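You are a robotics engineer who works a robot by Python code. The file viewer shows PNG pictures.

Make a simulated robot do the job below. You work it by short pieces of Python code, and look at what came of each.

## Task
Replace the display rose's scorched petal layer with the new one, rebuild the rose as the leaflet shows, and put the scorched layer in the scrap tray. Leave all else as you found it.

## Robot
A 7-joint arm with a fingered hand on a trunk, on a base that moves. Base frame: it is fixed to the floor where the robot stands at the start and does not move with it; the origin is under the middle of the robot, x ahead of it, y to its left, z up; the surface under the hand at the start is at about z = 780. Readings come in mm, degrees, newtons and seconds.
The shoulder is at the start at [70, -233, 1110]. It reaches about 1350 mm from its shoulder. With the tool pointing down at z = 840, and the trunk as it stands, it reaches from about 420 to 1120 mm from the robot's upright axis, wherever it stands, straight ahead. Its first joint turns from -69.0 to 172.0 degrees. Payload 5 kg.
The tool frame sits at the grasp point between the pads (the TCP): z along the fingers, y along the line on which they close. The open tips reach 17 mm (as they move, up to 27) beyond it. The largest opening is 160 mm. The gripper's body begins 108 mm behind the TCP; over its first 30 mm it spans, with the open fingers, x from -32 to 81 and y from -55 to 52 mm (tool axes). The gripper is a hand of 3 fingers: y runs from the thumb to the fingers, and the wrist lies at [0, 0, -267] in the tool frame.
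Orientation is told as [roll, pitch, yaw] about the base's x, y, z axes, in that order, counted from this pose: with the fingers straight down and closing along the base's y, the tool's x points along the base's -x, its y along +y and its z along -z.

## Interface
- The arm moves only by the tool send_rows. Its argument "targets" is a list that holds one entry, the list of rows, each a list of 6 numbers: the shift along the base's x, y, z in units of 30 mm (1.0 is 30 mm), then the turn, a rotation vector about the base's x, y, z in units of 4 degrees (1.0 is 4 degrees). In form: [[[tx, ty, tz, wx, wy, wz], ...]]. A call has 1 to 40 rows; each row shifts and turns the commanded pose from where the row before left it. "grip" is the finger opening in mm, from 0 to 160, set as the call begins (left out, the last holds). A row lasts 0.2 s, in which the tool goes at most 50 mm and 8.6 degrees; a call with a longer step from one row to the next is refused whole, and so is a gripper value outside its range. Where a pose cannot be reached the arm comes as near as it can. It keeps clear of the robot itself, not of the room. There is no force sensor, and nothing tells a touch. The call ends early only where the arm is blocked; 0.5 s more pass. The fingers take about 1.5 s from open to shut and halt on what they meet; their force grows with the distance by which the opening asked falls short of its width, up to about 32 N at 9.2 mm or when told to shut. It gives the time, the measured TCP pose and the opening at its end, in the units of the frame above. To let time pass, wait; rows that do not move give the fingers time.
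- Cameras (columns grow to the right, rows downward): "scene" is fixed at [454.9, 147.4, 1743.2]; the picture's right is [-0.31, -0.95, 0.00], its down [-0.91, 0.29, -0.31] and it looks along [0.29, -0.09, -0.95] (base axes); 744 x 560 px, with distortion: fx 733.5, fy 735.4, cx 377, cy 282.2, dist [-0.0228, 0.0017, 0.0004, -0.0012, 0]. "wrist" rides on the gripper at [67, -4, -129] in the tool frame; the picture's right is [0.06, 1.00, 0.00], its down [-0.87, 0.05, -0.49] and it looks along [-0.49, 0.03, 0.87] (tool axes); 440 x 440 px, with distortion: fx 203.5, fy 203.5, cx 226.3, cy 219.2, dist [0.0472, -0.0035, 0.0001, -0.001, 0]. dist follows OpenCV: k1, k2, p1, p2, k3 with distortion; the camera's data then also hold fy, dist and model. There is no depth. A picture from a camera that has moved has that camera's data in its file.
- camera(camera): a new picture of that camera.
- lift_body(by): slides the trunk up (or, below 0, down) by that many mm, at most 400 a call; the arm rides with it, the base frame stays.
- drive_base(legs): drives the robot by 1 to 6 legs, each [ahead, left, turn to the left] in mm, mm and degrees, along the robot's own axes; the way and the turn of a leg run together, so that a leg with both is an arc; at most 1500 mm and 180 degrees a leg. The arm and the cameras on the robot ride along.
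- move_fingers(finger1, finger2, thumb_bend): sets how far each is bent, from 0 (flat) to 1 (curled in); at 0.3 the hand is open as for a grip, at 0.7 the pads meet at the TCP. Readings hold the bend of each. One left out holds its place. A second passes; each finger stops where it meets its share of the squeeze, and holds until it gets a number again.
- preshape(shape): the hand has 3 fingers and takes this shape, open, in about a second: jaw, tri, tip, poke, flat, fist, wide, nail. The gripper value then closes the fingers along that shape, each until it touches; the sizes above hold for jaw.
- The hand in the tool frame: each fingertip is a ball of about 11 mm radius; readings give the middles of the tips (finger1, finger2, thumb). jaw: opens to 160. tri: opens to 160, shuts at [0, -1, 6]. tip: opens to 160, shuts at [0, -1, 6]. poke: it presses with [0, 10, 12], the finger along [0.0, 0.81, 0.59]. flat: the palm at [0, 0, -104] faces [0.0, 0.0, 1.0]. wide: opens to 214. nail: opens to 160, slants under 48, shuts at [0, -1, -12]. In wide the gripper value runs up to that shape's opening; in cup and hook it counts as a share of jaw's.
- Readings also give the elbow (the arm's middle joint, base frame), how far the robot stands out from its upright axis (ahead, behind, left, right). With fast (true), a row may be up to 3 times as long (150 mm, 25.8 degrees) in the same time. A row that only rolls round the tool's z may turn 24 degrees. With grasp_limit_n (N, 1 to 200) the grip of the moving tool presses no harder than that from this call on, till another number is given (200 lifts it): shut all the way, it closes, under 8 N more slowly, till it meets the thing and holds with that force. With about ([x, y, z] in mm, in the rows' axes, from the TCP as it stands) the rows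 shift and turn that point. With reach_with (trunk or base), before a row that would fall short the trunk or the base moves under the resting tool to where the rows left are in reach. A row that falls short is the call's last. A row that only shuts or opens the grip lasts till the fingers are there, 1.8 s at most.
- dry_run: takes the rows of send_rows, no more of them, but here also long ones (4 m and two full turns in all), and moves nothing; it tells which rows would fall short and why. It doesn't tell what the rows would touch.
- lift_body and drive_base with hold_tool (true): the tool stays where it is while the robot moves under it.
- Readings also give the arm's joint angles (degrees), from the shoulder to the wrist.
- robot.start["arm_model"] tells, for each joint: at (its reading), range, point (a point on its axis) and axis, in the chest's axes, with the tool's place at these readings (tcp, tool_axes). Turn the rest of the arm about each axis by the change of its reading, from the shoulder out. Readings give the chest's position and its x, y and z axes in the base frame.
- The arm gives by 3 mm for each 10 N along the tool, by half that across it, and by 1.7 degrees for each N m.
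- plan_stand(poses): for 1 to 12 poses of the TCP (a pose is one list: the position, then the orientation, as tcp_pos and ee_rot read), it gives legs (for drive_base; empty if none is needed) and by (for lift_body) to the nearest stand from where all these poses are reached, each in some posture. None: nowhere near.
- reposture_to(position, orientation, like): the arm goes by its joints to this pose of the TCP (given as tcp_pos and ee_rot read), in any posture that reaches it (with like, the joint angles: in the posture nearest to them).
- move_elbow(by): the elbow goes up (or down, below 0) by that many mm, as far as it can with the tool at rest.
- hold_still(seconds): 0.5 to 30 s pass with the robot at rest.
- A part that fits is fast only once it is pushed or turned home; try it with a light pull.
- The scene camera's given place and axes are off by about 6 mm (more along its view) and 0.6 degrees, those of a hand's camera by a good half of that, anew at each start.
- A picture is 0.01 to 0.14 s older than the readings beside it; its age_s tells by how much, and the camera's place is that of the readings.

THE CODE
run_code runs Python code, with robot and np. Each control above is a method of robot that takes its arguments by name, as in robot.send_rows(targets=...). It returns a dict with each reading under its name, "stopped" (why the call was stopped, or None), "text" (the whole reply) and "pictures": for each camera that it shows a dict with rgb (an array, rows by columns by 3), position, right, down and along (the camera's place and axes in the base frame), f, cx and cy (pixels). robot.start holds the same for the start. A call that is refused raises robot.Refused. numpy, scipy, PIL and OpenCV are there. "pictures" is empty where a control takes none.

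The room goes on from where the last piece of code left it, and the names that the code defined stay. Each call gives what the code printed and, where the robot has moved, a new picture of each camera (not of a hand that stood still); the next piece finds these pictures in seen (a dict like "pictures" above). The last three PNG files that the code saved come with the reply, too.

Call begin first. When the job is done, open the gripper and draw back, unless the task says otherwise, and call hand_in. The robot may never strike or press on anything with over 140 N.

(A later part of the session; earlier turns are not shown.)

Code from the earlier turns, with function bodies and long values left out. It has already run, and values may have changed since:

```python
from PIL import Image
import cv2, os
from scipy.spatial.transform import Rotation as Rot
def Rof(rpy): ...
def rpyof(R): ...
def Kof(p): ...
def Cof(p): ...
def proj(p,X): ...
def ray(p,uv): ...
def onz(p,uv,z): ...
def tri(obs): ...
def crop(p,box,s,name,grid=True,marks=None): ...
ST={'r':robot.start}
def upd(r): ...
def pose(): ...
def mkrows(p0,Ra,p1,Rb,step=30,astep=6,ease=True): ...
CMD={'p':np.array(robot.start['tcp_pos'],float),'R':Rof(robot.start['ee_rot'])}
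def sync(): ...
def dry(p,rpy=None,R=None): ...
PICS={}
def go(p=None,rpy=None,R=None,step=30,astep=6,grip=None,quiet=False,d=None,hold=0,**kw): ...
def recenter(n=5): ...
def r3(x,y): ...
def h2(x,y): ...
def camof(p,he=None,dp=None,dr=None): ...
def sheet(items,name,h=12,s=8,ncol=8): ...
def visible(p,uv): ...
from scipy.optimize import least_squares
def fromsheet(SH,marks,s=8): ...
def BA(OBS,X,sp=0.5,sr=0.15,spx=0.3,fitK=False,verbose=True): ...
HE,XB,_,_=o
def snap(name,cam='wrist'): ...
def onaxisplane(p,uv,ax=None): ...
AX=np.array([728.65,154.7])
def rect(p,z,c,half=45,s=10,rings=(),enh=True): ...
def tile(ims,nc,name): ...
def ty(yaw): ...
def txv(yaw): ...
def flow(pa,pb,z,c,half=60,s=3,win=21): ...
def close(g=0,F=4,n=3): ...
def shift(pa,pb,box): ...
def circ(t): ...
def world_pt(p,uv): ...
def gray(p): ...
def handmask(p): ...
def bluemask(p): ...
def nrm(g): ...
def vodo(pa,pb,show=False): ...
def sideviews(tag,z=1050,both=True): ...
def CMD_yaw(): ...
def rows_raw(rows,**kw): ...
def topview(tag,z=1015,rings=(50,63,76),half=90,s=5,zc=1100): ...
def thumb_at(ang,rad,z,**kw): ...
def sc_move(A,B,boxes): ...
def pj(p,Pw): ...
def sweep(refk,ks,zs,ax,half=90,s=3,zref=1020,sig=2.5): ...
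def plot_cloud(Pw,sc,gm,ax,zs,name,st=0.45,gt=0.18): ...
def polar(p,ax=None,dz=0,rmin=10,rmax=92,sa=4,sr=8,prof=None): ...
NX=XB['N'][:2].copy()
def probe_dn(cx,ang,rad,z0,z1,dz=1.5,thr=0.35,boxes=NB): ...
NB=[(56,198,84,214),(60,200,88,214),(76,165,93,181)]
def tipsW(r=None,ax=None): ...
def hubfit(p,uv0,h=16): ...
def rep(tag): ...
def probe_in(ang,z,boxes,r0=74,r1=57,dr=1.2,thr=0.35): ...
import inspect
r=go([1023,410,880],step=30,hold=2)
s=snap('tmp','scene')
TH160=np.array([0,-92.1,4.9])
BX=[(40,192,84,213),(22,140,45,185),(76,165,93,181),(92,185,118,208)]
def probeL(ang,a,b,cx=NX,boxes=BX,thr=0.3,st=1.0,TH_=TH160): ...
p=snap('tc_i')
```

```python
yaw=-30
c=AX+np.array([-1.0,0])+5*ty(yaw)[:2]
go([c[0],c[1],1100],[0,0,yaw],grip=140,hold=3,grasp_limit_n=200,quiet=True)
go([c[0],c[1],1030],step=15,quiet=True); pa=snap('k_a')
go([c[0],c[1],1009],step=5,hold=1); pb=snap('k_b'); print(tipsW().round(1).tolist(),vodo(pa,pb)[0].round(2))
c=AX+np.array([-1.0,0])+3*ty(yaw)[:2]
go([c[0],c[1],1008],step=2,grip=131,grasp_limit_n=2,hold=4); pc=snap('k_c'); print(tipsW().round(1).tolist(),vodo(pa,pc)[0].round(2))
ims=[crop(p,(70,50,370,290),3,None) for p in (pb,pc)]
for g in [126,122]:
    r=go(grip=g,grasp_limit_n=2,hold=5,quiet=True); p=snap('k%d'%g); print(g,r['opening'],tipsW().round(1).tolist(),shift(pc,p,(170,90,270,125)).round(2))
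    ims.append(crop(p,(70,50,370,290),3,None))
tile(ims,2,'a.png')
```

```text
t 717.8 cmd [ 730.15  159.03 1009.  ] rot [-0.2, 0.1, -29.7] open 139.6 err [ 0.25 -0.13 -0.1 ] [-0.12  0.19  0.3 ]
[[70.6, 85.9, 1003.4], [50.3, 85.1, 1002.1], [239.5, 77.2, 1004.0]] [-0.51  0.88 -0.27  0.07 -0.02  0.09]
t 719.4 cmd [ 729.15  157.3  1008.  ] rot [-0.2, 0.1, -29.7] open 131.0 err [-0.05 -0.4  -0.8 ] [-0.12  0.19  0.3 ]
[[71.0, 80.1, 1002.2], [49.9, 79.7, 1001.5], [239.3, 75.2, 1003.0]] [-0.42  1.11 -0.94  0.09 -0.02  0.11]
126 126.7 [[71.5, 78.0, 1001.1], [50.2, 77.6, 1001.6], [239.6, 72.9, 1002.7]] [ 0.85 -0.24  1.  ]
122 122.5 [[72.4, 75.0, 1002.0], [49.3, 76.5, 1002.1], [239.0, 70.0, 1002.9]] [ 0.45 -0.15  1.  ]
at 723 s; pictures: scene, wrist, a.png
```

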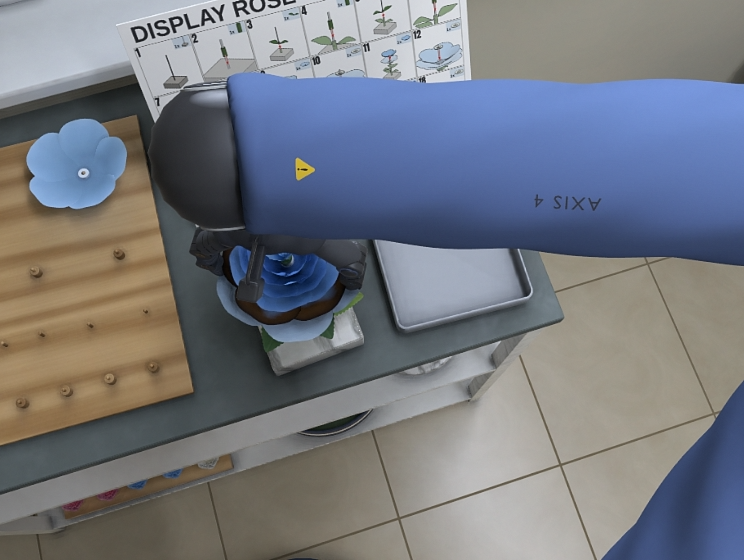

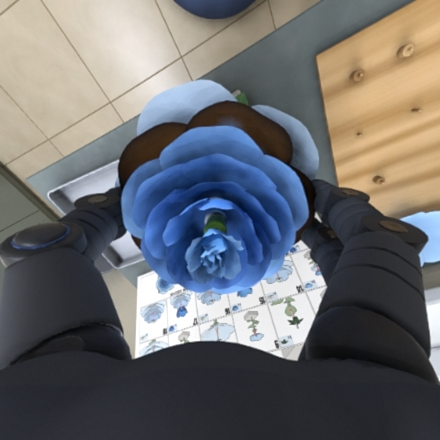

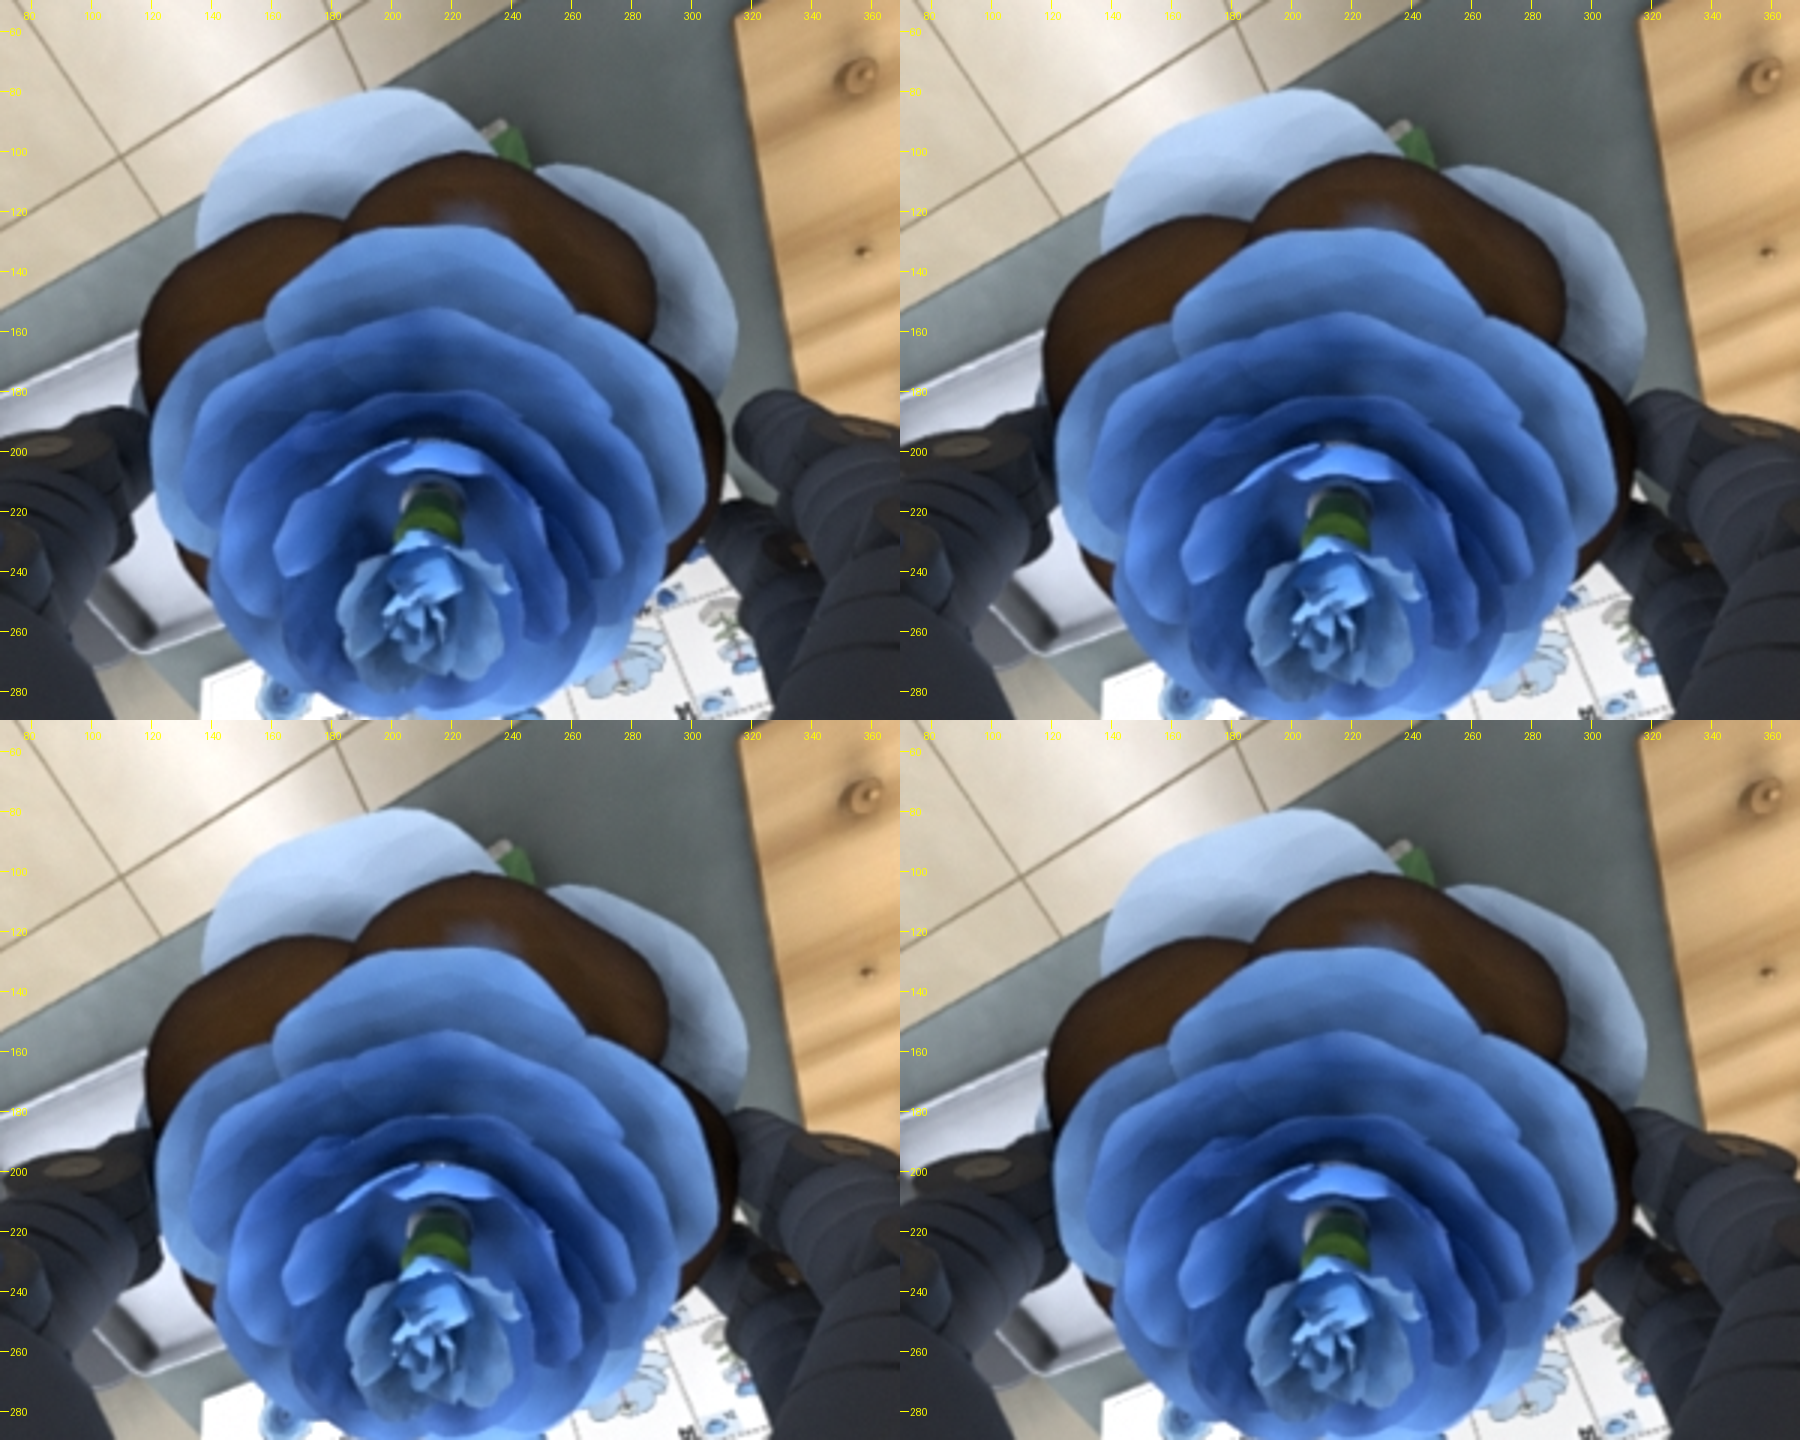

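```python
go(d=[0,0,-2],step=1,hold=1,quiet=True); pref=snap('k_ref'); sref=snap('k_sref','scene')
print('ref',vodo(pa,pref)[0].round(2))
BB={'L2':(190,97,280,122),'L3':(165,122,260,150),'L4':(160,150,270,175),'cap':(200,205,230,232),'bud':(185,235,240,280)}
def rep(tag,pr=None):
    pr=pr or pref
    p=snap(tag); s=snap(tag+'s','scene'); r=ST['r']
    print(tag,'z %.1f'%CMD['p'][2],'open',r['opening'],'vodo',vodo(pr,p)[0].round(2),' '.join('%s%s'%(k,shift(pr,p,b)[:2].round(1)) for k,b in BB.items()),'base',shift(sref,s,(265,345,365,380))[:2].round(2),'sL2',shift(sref,s,(255,305,325,330))[:2].round(2))
    return p
ims=[]
go(grip=116,grasp_limit_n=3,hold=5,quiet=True); rep('m3'); print(tipsW().round(1).tolist())
go(grip=112,grasp_limit_n=5,hold=5,quiet=True); ims.append(rep('m5')); print(tipsW().round(1).tolist())
for i in range(3):
    go(d=[0,0,1.5],step=0.75,hold=1,quiet=True); ims.append(rep('ml%d'%i))
print(tipsW().round(1).tolist())
tile([crop(p,(70,50,370,290),3,None) for p in ims],2,'a.png')
```

```text
ref [-0.12  1.15  0.14  0.03 -0.06  0.1 ]
m3 z 1006.0 open 118.2 vodo [ 0.09  0.04 -0.21  0.07  0.    0.01] L2[0.7 1.3] L3[1.9 2.7] L4[1.9 2.3] cap[0.  2.4] bud[-0.2  0.5] base [0.01 0.03] sL2 [-0.97 -1.53]
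[[73.3, 73.3, 1000.4], [48.7, 73.1, 999.6], [238.9, 67.7, 1000.4]]
m5 z 1006.0 open 117.4 vodo [ 0.09 -0.1  -0.49  0.02  0.03  0.02] L2[0.8 5.2] L3[3.4 7.5] L4[3.2 5.7] cap[0.  2.4] bud[-0.1  0.8] base [-0.02  0.01] sL2 [-1.32 -4.44]
[[73.3, 73.3, 1000.4], [49.0, 73.3, 999.5], [238.9, 67.7, 1000.4]]
ml0 z 1007.5 open 117.8 vodo [ 0.02 -0.71 -1.89  0.07  0.01  0.01] L2[1.5 5.2] L3[4.7 6.8] L4[4.7 5. ] cap[1.3 0.8] bud[ 1.2 -0.1] base [-0.03  0.03] sL2 [-1.29 -4.72]
ml1 z 1009.0 open 111.2 vodo [-0.3  -0.25 -1.04  0.01  0.01 -0.02] L2[0.6 5.9] L3[3.3 7.4] L4[3.5 4.9] cap[ 1.4 -0.9] bud[ 1.2 -2.3] base [-0.04 -0.01] sL2 [-0.93 -4.66]
ml2 z 1010.5 open 112.2 vodo [-0.82  0.04 -1.16  0.04  0.01 -0.  ] L2[0.4 4.9] L3[2.7 7.2] L4[3.3 5.6] cap[ 1.2 -0.3] bud[ 1.1 -2.6] base [-0.01  0.02] sL2 [-0.81 -3.15]
[[72.4, 71.1, 1004.9], [48.5, 71.5, 1004.5], [239.1, 67.0, 1005.0]]
at 729 s; pictures: scene, wrist, a.png
```

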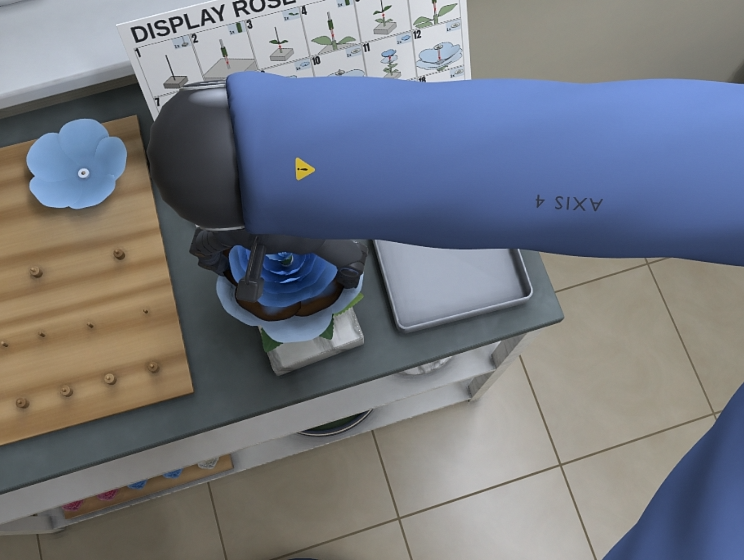

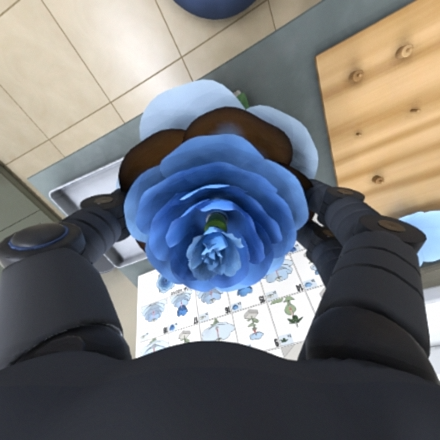

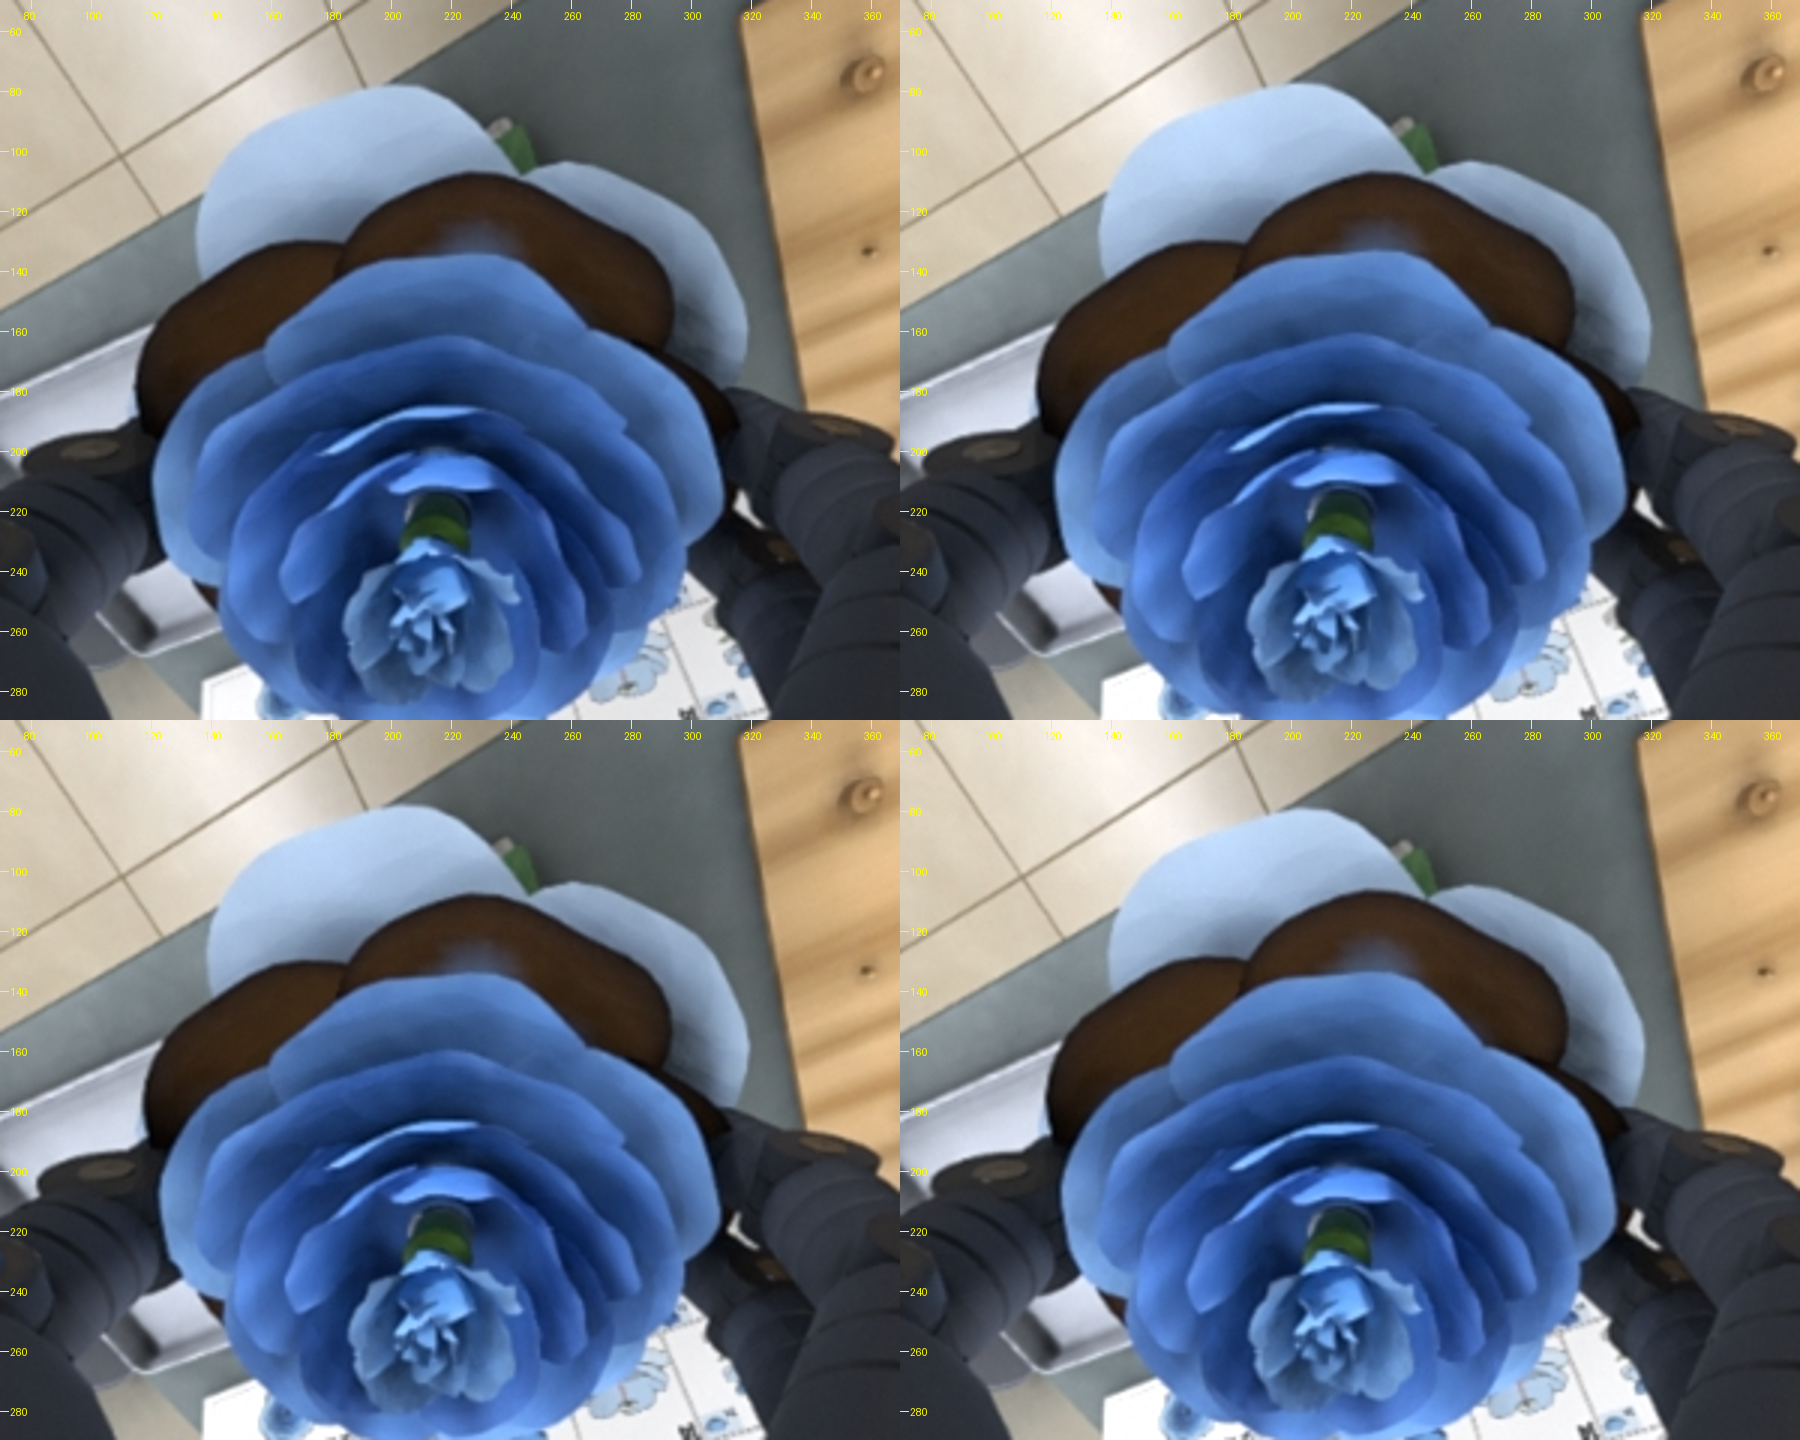

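```python
go(d=[0,0,-4.5],step=1.5,hold=1,quiet=True); rep('n_dn')
go(grip=122,grasp_limit_n=5,hold=5,quiet=True); rep('n_o1')
go(grip=134,grasp_limit_n=200,hold=5,quiet=True); p=rep('n_o2')
go(d=[0,0,3],step=1.5,hold=1,quiet=True)
crop(p,(70,50,370,290),3,'a.png')
tile([crop(PICS[k],(220,190,390,380),4,None) for k in ['k_sref','m5s','ml2s','n_o2s']],2,'b.png')
```

```text
n_dn z 1006.0 open 112.1 vodo [-0.26 -0.48 -0.29  0.03  0.01  0.  ] L2[1.4 4.4] L3[3.6 7.1] L4[3.9 6.4] cap[0.2 5.5] bud[1.  0.4] base [-0.02  0.01] sL2 [-1.16 -3.71]
n_o1 z 1006.0 open 121.7 vodo [-0.23 -0.51 -0.14  0.03  0.   -0.  ] L2[-0.5 -0.4] L3[-0.4 -0.7] L4[ 0.2 -1.2] cap[ 0.6 -0.6] bud[1.1 0.1] base [-0.02  0.02] sL2 [0.42 0.34]
n_o2 z 1006.0 open 133.0 vodo [-0.24 -0.52 -0.29  0.04  0.01 -0.  ] L2[-0.6 -0.9] L3[-0.5 -1.4] L4[ 0.2 -1.7] cap[ 0.7 -1. ] bud[1.1 0.3] base [-0.05  0.04] sL2 [0.45 0.68]
at 736 s; pictures: scene, wrist, a.png, b.png
```

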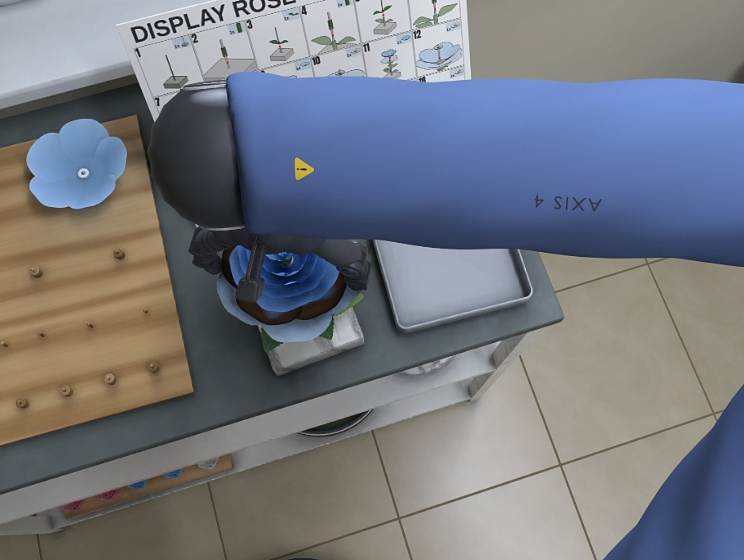

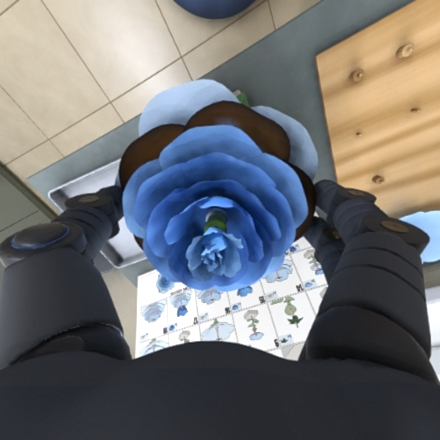

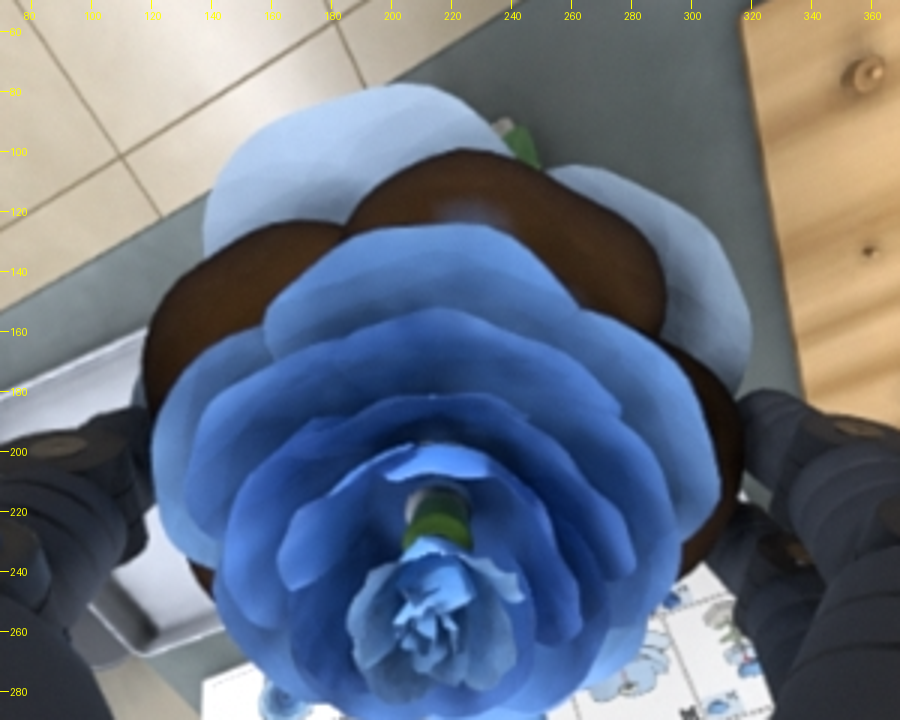

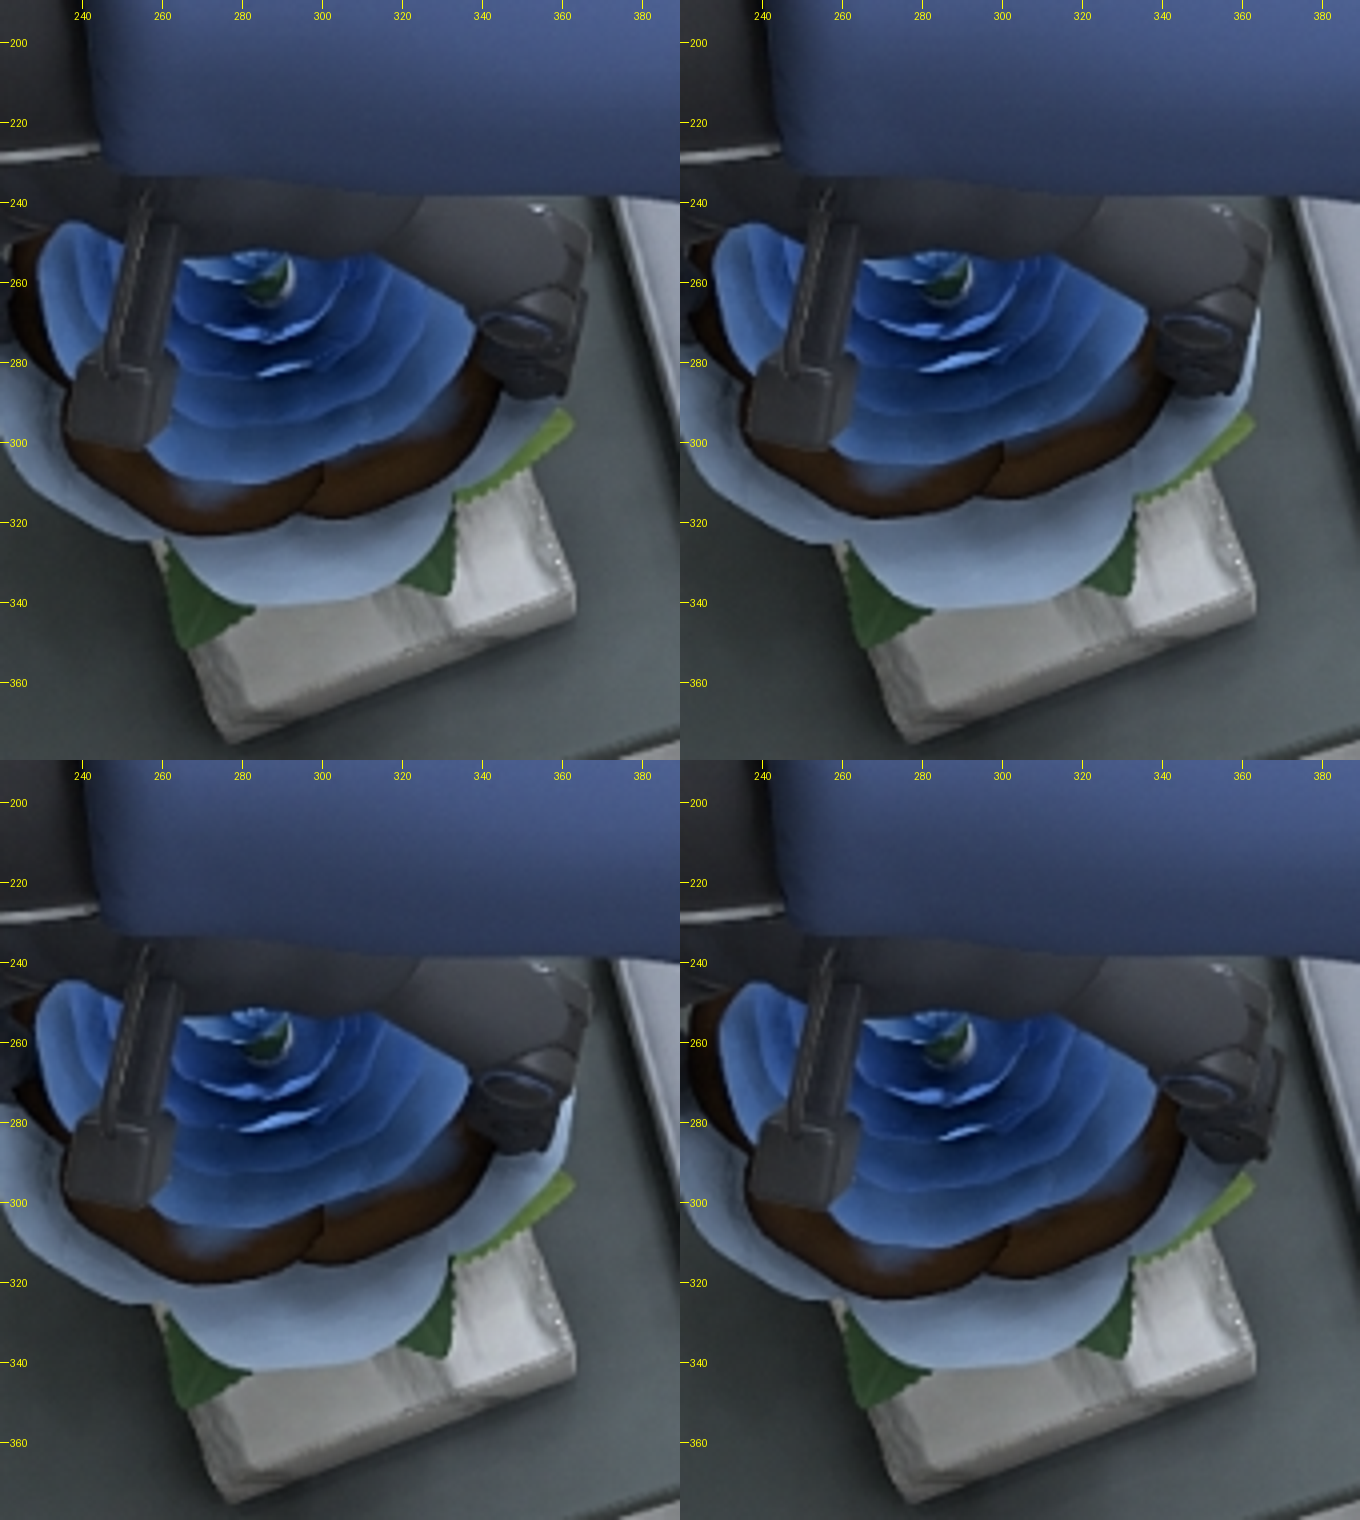

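```python
from scipy.ndimage import map_coordinates
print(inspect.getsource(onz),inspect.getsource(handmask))
LAY={'L1':(986,66,86,968),'L2':(1008,55,76,978.5),'L3':(1024,46,64,989),'L4':(1038,37,52,999.5),'L5':(1047,29,40,1010),'L6':(1053,20,30,1020.5)}
def samp(img,uv):
    return np.stack([map_coordinates(img[...,k],[uv[...,1],uv[...,0]],order=1,mode='nearest') for k in range(3)],-1)
def smooth(p): return cv2.GaussianBlur(p['rgb'].astype(np.float32),(0,0),0.8)
def edges(p,lo=6,hi=14):
    a=smooth(p); gx=cv2.Sobel(a,cv2.CV_32F,1,0,ksize=3)/8; gy=cv2.Sobel(a,cv2.CV_32F,0,1,ksize=3)/8
    k=np.argmax(gx**2+gy**2,2)[...,None]; gx=np.take_along_axis(gx,k,2)[...,0]; gy=np.take_along_axis(gy,k,2)[...,0]
    e=cv2.Canny((gx*4).astype(np.int16),(gy*4).astype(np.int16),lo,hi,L2gradient=True)
    v,u=np.nonzero(e); n=np.c_[gx[v,u],gy[v,u]]; n/=np.linalg.norm(n,axis=1)[:,None]+1e-9
    return np.c_[u,v].astype(float),n
def onzs(p,uv,z): return np.array([onz(p,u,z) for u in uv])
def isbrown(c): return (c[...,0]>c[...,2]+3)&(c[...,0]<120)&(c[...,1]<90)
def isblue(c): return (c[...,2]>c[...,0]+25)&(c[...,2]>90)
def model(p,name,ax=None,dz=0,extra=None):
    ax=AX if ax is None else ax
    z,r0,r1,zh=LAY[name]; uv,n=edges(p); a=smooth(p)
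    c0=proj(p,np.array([[ax[0],ax[1],z+dz]]))[0]; k=(np.linalg.norm(uv-c0,axis=1)<170)&(uv[:,1]<335); uv,n=uv[k],n[k]
    X=onzs(p,uv,z+dz); r=np.hypot(*(X[:,:2]-ax).T); k=(r>r0)&(r<r1); uv,n,X=uv[k],n[k],X[k]
    o=uv-c0; o/=np.linalg.norm(o,axis=1)[:,None]; s=(n*o).sum(1); n=n*np.sign(s)[:,None]; k=np.abs(s)>0.35
    ci,co=samp(a,uv-2.5*n),samp(a,uv+2.5*n)
    dark=lambda c:(c.max(-1)<95)&~isbrown(c)&~isblue(c)&(c[...,2]>=c[...,1])
    if name=='L2': k&=(isbrown(ci)|(ci.max(-1)<45))&~isbrown(co)&~dark(co)&(co.max(-1)>60)
    else: k&=isblue(ci)&~dark(co)
    if extra is not None: k&=extra(uv,ci,co)
    uv,n,X=uv[k],n[k],X[k]; t=np.arange(-2.5,2.6,0.5)
    T=samp(a,uv[:,None]+t[None,:,None]*n[:,None])
    return dict(X=X,n=n,uv=uv,T=T,t=t,c=np.array([ax[0],ax[1],zh+dz]),p=p,name=name)
def movepts(M,x):
    return (M['X']-M['c'])@Rot.from_rotvec(x[3:],degrees=True).as_matrix().T+M['c']+x[:3]
def track(M,p,x0=None,rngs=(9,4,2,1.5),prior=(1.0,1.0,50,50,50,20),show=None):
    a=smooth(p); x=np.zeros(6) if x0 is None else np.array(x0,float); n=M['n']; T=M['T']-M['T'].mean(1,keepdims=True); T=T/(np.sqrt((T**2).sum((1,2)))[:,None,None]+1e-6); xp=x.copy()
    for rg in rngs:
        uv=proj(p,movepts(M,x)); ss=np.arange(-rg,rg+.01,0.25)
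        S=samp(a,uv[:,None,None]+(ss[None,:,None,None]+M['t'][None,None,:,None])*n[:,None,None]); S=S-S.mean(2,keepdims=True); nn=np.sqrt((S**2).sum((2,3)))
        sc=(S*T[:,None]).sum((2,3)); cc=sc/(nn+3.0); q=cc*np.minimum(nn,60)**.3; j=q.argmax(1); ok=(cc[np.arange(len(j)),j]>0.7)&(j>0)&(j<len(ss)-1)
        tgt=uv+ss[j][:,None]*n
        f=lambda y: np.r_[((proj(p,movepts(M,y))-tgt)*n).sum(1)[ok],(y-xp)/np.array(prior)]
        s=least_squares(f,x,loss='cauchy',f_scale=max(0.3,rg/6)); x=s.x
    if show: crop(p,(70,50,370,320),3,show,marks=proj(p,movepts(M,x))[::2])
    return x,ok.sum(),len(ok),np.median(np.abs(s.fun[:-6]))
def fixpic(pr,p):
    e=vodo(pr,p)[0]; return camof(p,HE,e[:3],e[3:]),e
MS={k:model(pref,k) for k in ['L2','L3','L4','L5','L6']}
ims=[crop(pref,(90,70,350,320),3,None,marks=MS[k]['uv']) for k in MS]; tile(ims,3,'a.png')
for tag in ['m3','m5','ml0','ml1','ml2','n_dn','n_o2']:
    p,e=fixpic(pref,PICS[tag])
    for k in ['L2','L3','L4']:
        x,a_,b_,m=track(MS[k],p); print(tag,k,x.round(1),a_,b_,round(m,2))
```

```text
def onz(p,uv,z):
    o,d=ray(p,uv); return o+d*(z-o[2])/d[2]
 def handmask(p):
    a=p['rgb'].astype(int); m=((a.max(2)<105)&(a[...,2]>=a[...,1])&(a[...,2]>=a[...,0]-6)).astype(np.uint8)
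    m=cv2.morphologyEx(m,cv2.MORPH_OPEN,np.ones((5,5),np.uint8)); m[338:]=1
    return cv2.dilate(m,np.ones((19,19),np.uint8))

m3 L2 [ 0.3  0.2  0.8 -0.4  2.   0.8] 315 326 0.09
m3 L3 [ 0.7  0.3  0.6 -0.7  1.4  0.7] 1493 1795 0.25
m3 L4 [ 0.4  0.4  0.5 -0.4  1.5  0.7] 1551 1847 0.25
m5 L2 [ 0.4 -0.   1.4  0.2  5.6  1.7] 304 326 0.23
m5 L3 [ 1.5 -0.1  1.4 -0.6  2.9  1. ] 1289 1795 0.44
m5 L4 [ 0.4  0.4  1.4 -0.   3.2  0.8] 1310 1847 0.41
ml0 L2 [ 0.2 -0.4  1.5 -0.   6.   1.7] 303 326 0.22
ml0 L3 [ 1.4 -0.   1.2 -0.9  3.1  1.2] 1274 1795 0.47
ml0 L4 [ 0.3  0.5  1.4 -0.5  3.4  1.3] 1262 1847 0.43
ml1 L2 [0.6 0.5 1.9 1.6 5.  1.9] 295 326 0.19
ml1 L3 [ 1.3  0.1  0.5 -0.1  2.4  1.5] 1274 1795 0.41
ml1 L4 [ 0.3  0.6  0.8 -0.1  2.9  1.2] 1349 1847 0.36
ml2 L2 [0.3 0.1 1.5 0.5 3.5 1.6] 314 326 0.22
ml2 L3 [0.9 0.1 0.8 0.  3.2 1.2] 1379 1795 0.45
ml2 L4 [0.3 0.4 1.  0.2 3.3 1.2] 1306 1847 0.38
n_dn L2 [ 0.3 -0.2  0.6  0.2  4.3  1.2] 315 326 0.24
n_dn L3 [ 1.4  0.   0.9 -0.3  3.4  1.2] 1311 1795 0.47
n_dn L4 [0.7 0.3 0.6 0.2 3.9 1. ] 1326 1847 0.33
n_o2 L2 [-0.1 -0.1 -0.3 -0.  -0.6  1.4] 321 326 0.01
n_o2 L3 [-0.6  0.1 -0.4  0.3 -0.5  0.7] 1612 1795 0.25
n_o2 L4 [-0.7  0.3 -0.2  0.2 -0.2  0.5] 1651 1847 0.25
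at 736 s; pictures: none, as the robot has not moved
```

```python
e1=np.array([160,0,255.]); e1/=np.linalg.norm(e1); O=np.array([898,0,787.]); 
def leafrect(p,y0,y1,s0,s1,s=8):
    ys=np.arange(y0,y1,-1/s); ss=np.arange(s1,s0,-1/s)
    Pw=O+ss[:,None,None]*e1+ys[None,:,None]*np.array([0,1,0.]); uv=pj(p,Pw).astype(np.float32)
    return cv2.remap(p['rgb'],uv[...,0],uv[...,1],cv2.INTER_LANCZOS4),uv
for nm,box in [('s20',(200,115,0,75)),('s1',(270,185,185,265))]:
    c=O+e1*(box[2]+box[3])/2+np.array([0,(box[0]+box[1])/2,0]); L=[]
    for k,p in PICS.items():
        if 'along' not in p: continue
        d=c-p['position']; zc=d@np.array(p['along'])
        if zc<50: continue
        uv=pj(p,c[None])[0]; h,w=p['rgb'].shape[:2]
        if not(10<uv[0]<w-10 and 10<uv[1]<(h-10 if w>500 else 330)): continue
        a=p['rgb'][int(uv[1])-8:int(uv[1])+8,int(uv[0])-8:int(uv[0])+8]
        if np.percentile(a.min(2),70)<170: continue
        u2=pj(p,np.array([c+e1,c+[0,1,0]]))-uv; L.append((abs(np.cross(u2[0],u2[1]))**.5,k))
    L.sort(reverse=True); print(nm,[(round(a,2),k) for a,k in L[:8]])
    tile([Image.fromarray(leafrect(PICS[k],*box)[0]) for a,k in L[:4]],2,nm+'.png')
```

```text
s20 [(np.float64(0.83), 'u90_g'), (np.float64(0.83), 'u90_c'), (np.float64(0.83), 'u90_b'), (np.float64(0.83), 'u90'), (np.float64(0.79), 'l1'), (np.float64(0.79), 'p1'), (np.float64(0.7), 'u280_c'), (np.float64(0.7), 'u280')]
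s1 [(np.float64(0.82), 'sl'), (np.float64(0.82), 'side_nail_48'), (np.float64(0.82), 'side_nail_25'), (np.float64(0.82), 'side_jaw_80'), (np.float64(0.82), 'side_jaw_50'), (np.float64(0.82), 'side_jaw_28'), (np.float64(0.82), 'side_jaw_130'), (np.float64(0.82), 'sg')]
at 736 s; pictures: s20.png, s1.png
```

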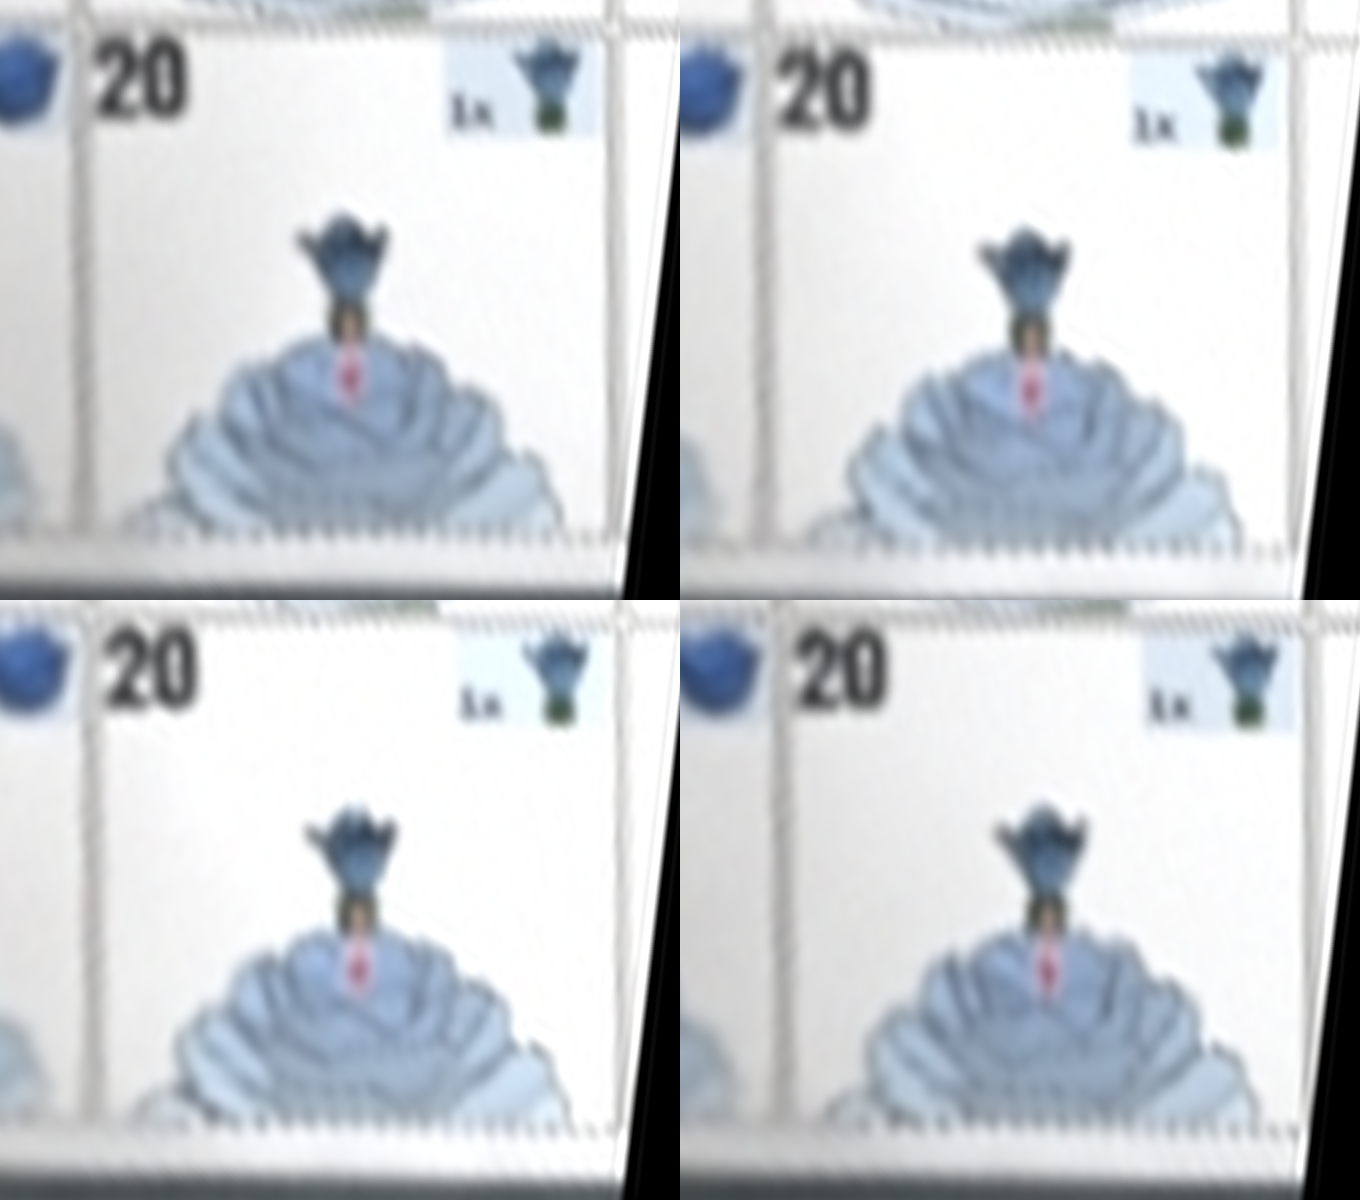

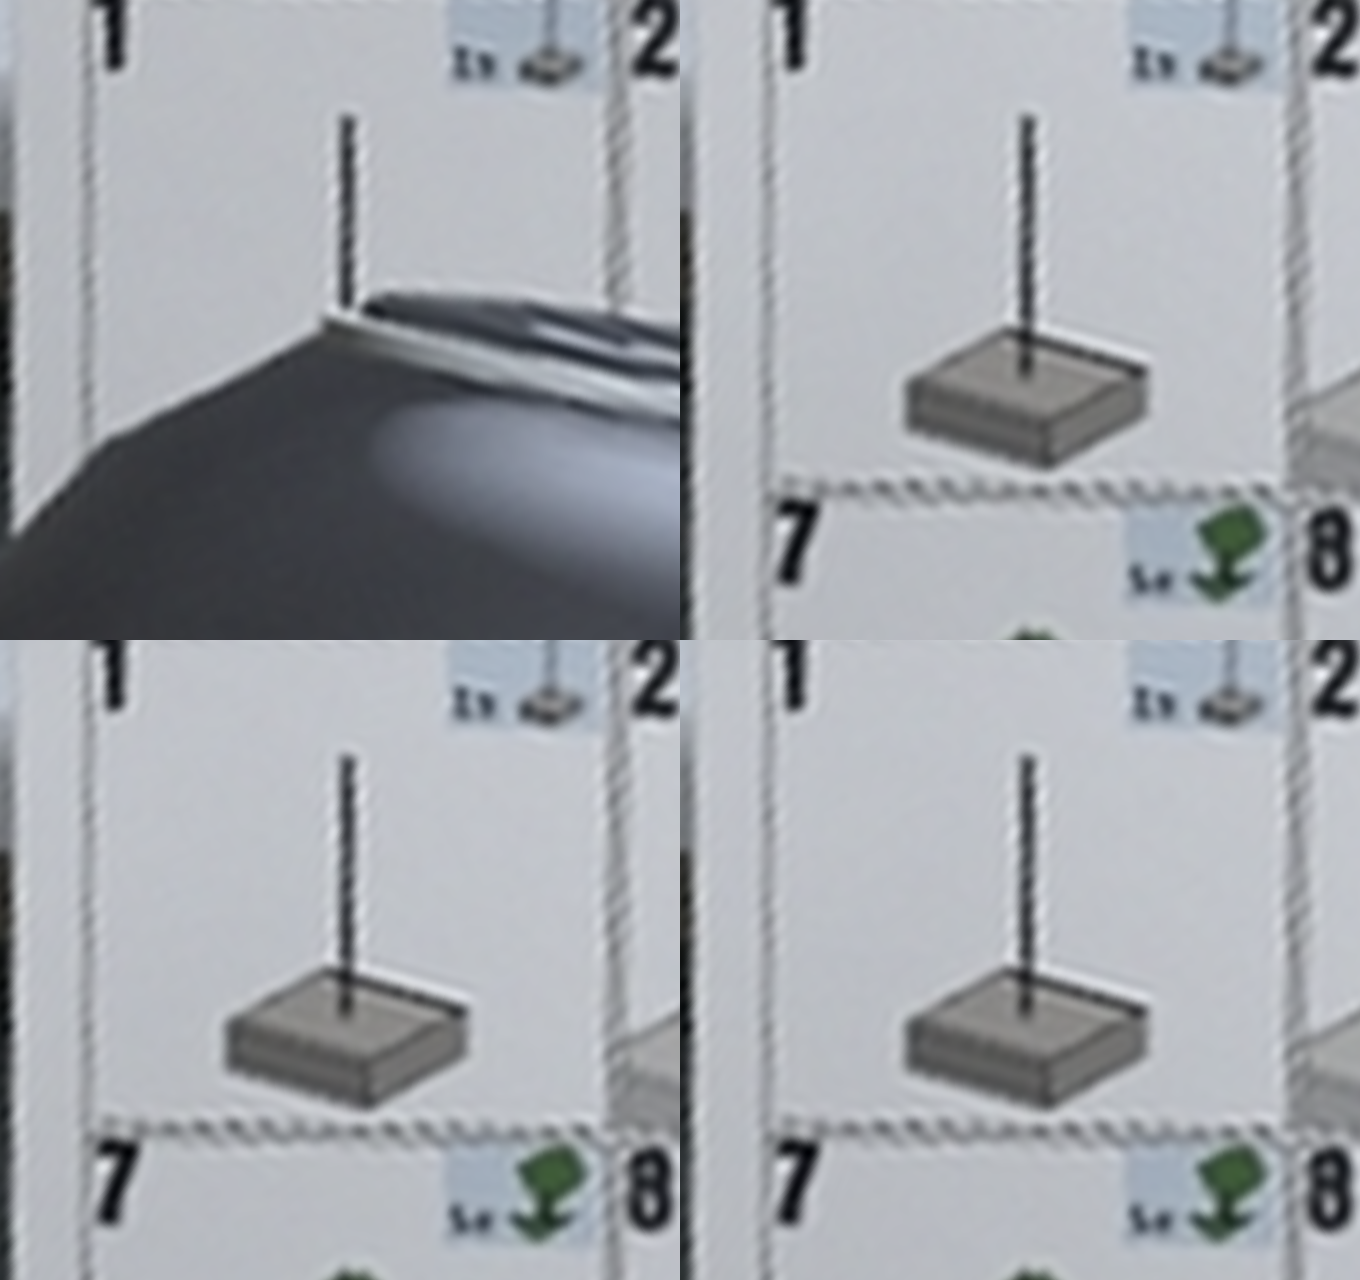

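```python
go(d=[0,0,30],step=8,quiet=True); go(d=[0,0,60],step=20,quiet=True)
def tcp3(yaw,g,z,ax=None):
    ax=AX if ax is None else ax
    yc=(225+(g/2+10.5)**2-(g/2+12)**2)/(2*(g+22.5)); return np.r_[ax-yc*ty(yaw)[:2],z]
yaw=-24
go(tcp3(yaw,33,1095),[0,0,yaw],grip=33,hold=8,quiet=True)
go(tcp3(yaw,33,1074),step=6,hold=1,quiet=True); pa=snap('t_a'); sa=snap('t_as','scene')
ims=[pa]
for z in [1070,1068,1066.5]:
    go(tcp3(yaw,33,z),step=2,hold=1,quiet=True); p=snap('t_%g'%z); s=snap('tmp','scene'); ims.append(p)
    print(z,vodo(pa,p)[0].round(2),tipsW().round(1).tolist(),sc_move(sa,s,[(255,305,325,330),(260,325,335,345)]).round(2).tolist())
tile([crop(p,(140,120,300,280),5,None) for p in ims],2,'a.png')
```

```text
1070 [ 0.47  0.21  0.63  0.02 -0.04  0.03] [[96.9, 30.2, 1064.4], [36.5, 29.7, 1064.6], [245.1, 30.4, 1065.0]] [[0.0, 0.02], [-0.02, 0.06]]
1068 [ 0.55 -0.56  0.27  0.02 -0.05  0.03] [[96.9, 30.2, 1062.4], [36.5, 29.7, 1062.6], [245.1, 30.4, 1063.0]] [[0.2, -0.01], [-0.06, 0.11]]
1066.5 [ 0.55  0.24  0.74  0.02 -0.07  0.04] [[96.9, 30.2, 1060.9], [35.9, 28.9, 1060.2], [245.1, 30.4, 1061.5]] [[0.06, -0.08], [-0.26, 0.15]]
at 743 s; pictures: scene, wrist, a.png
```

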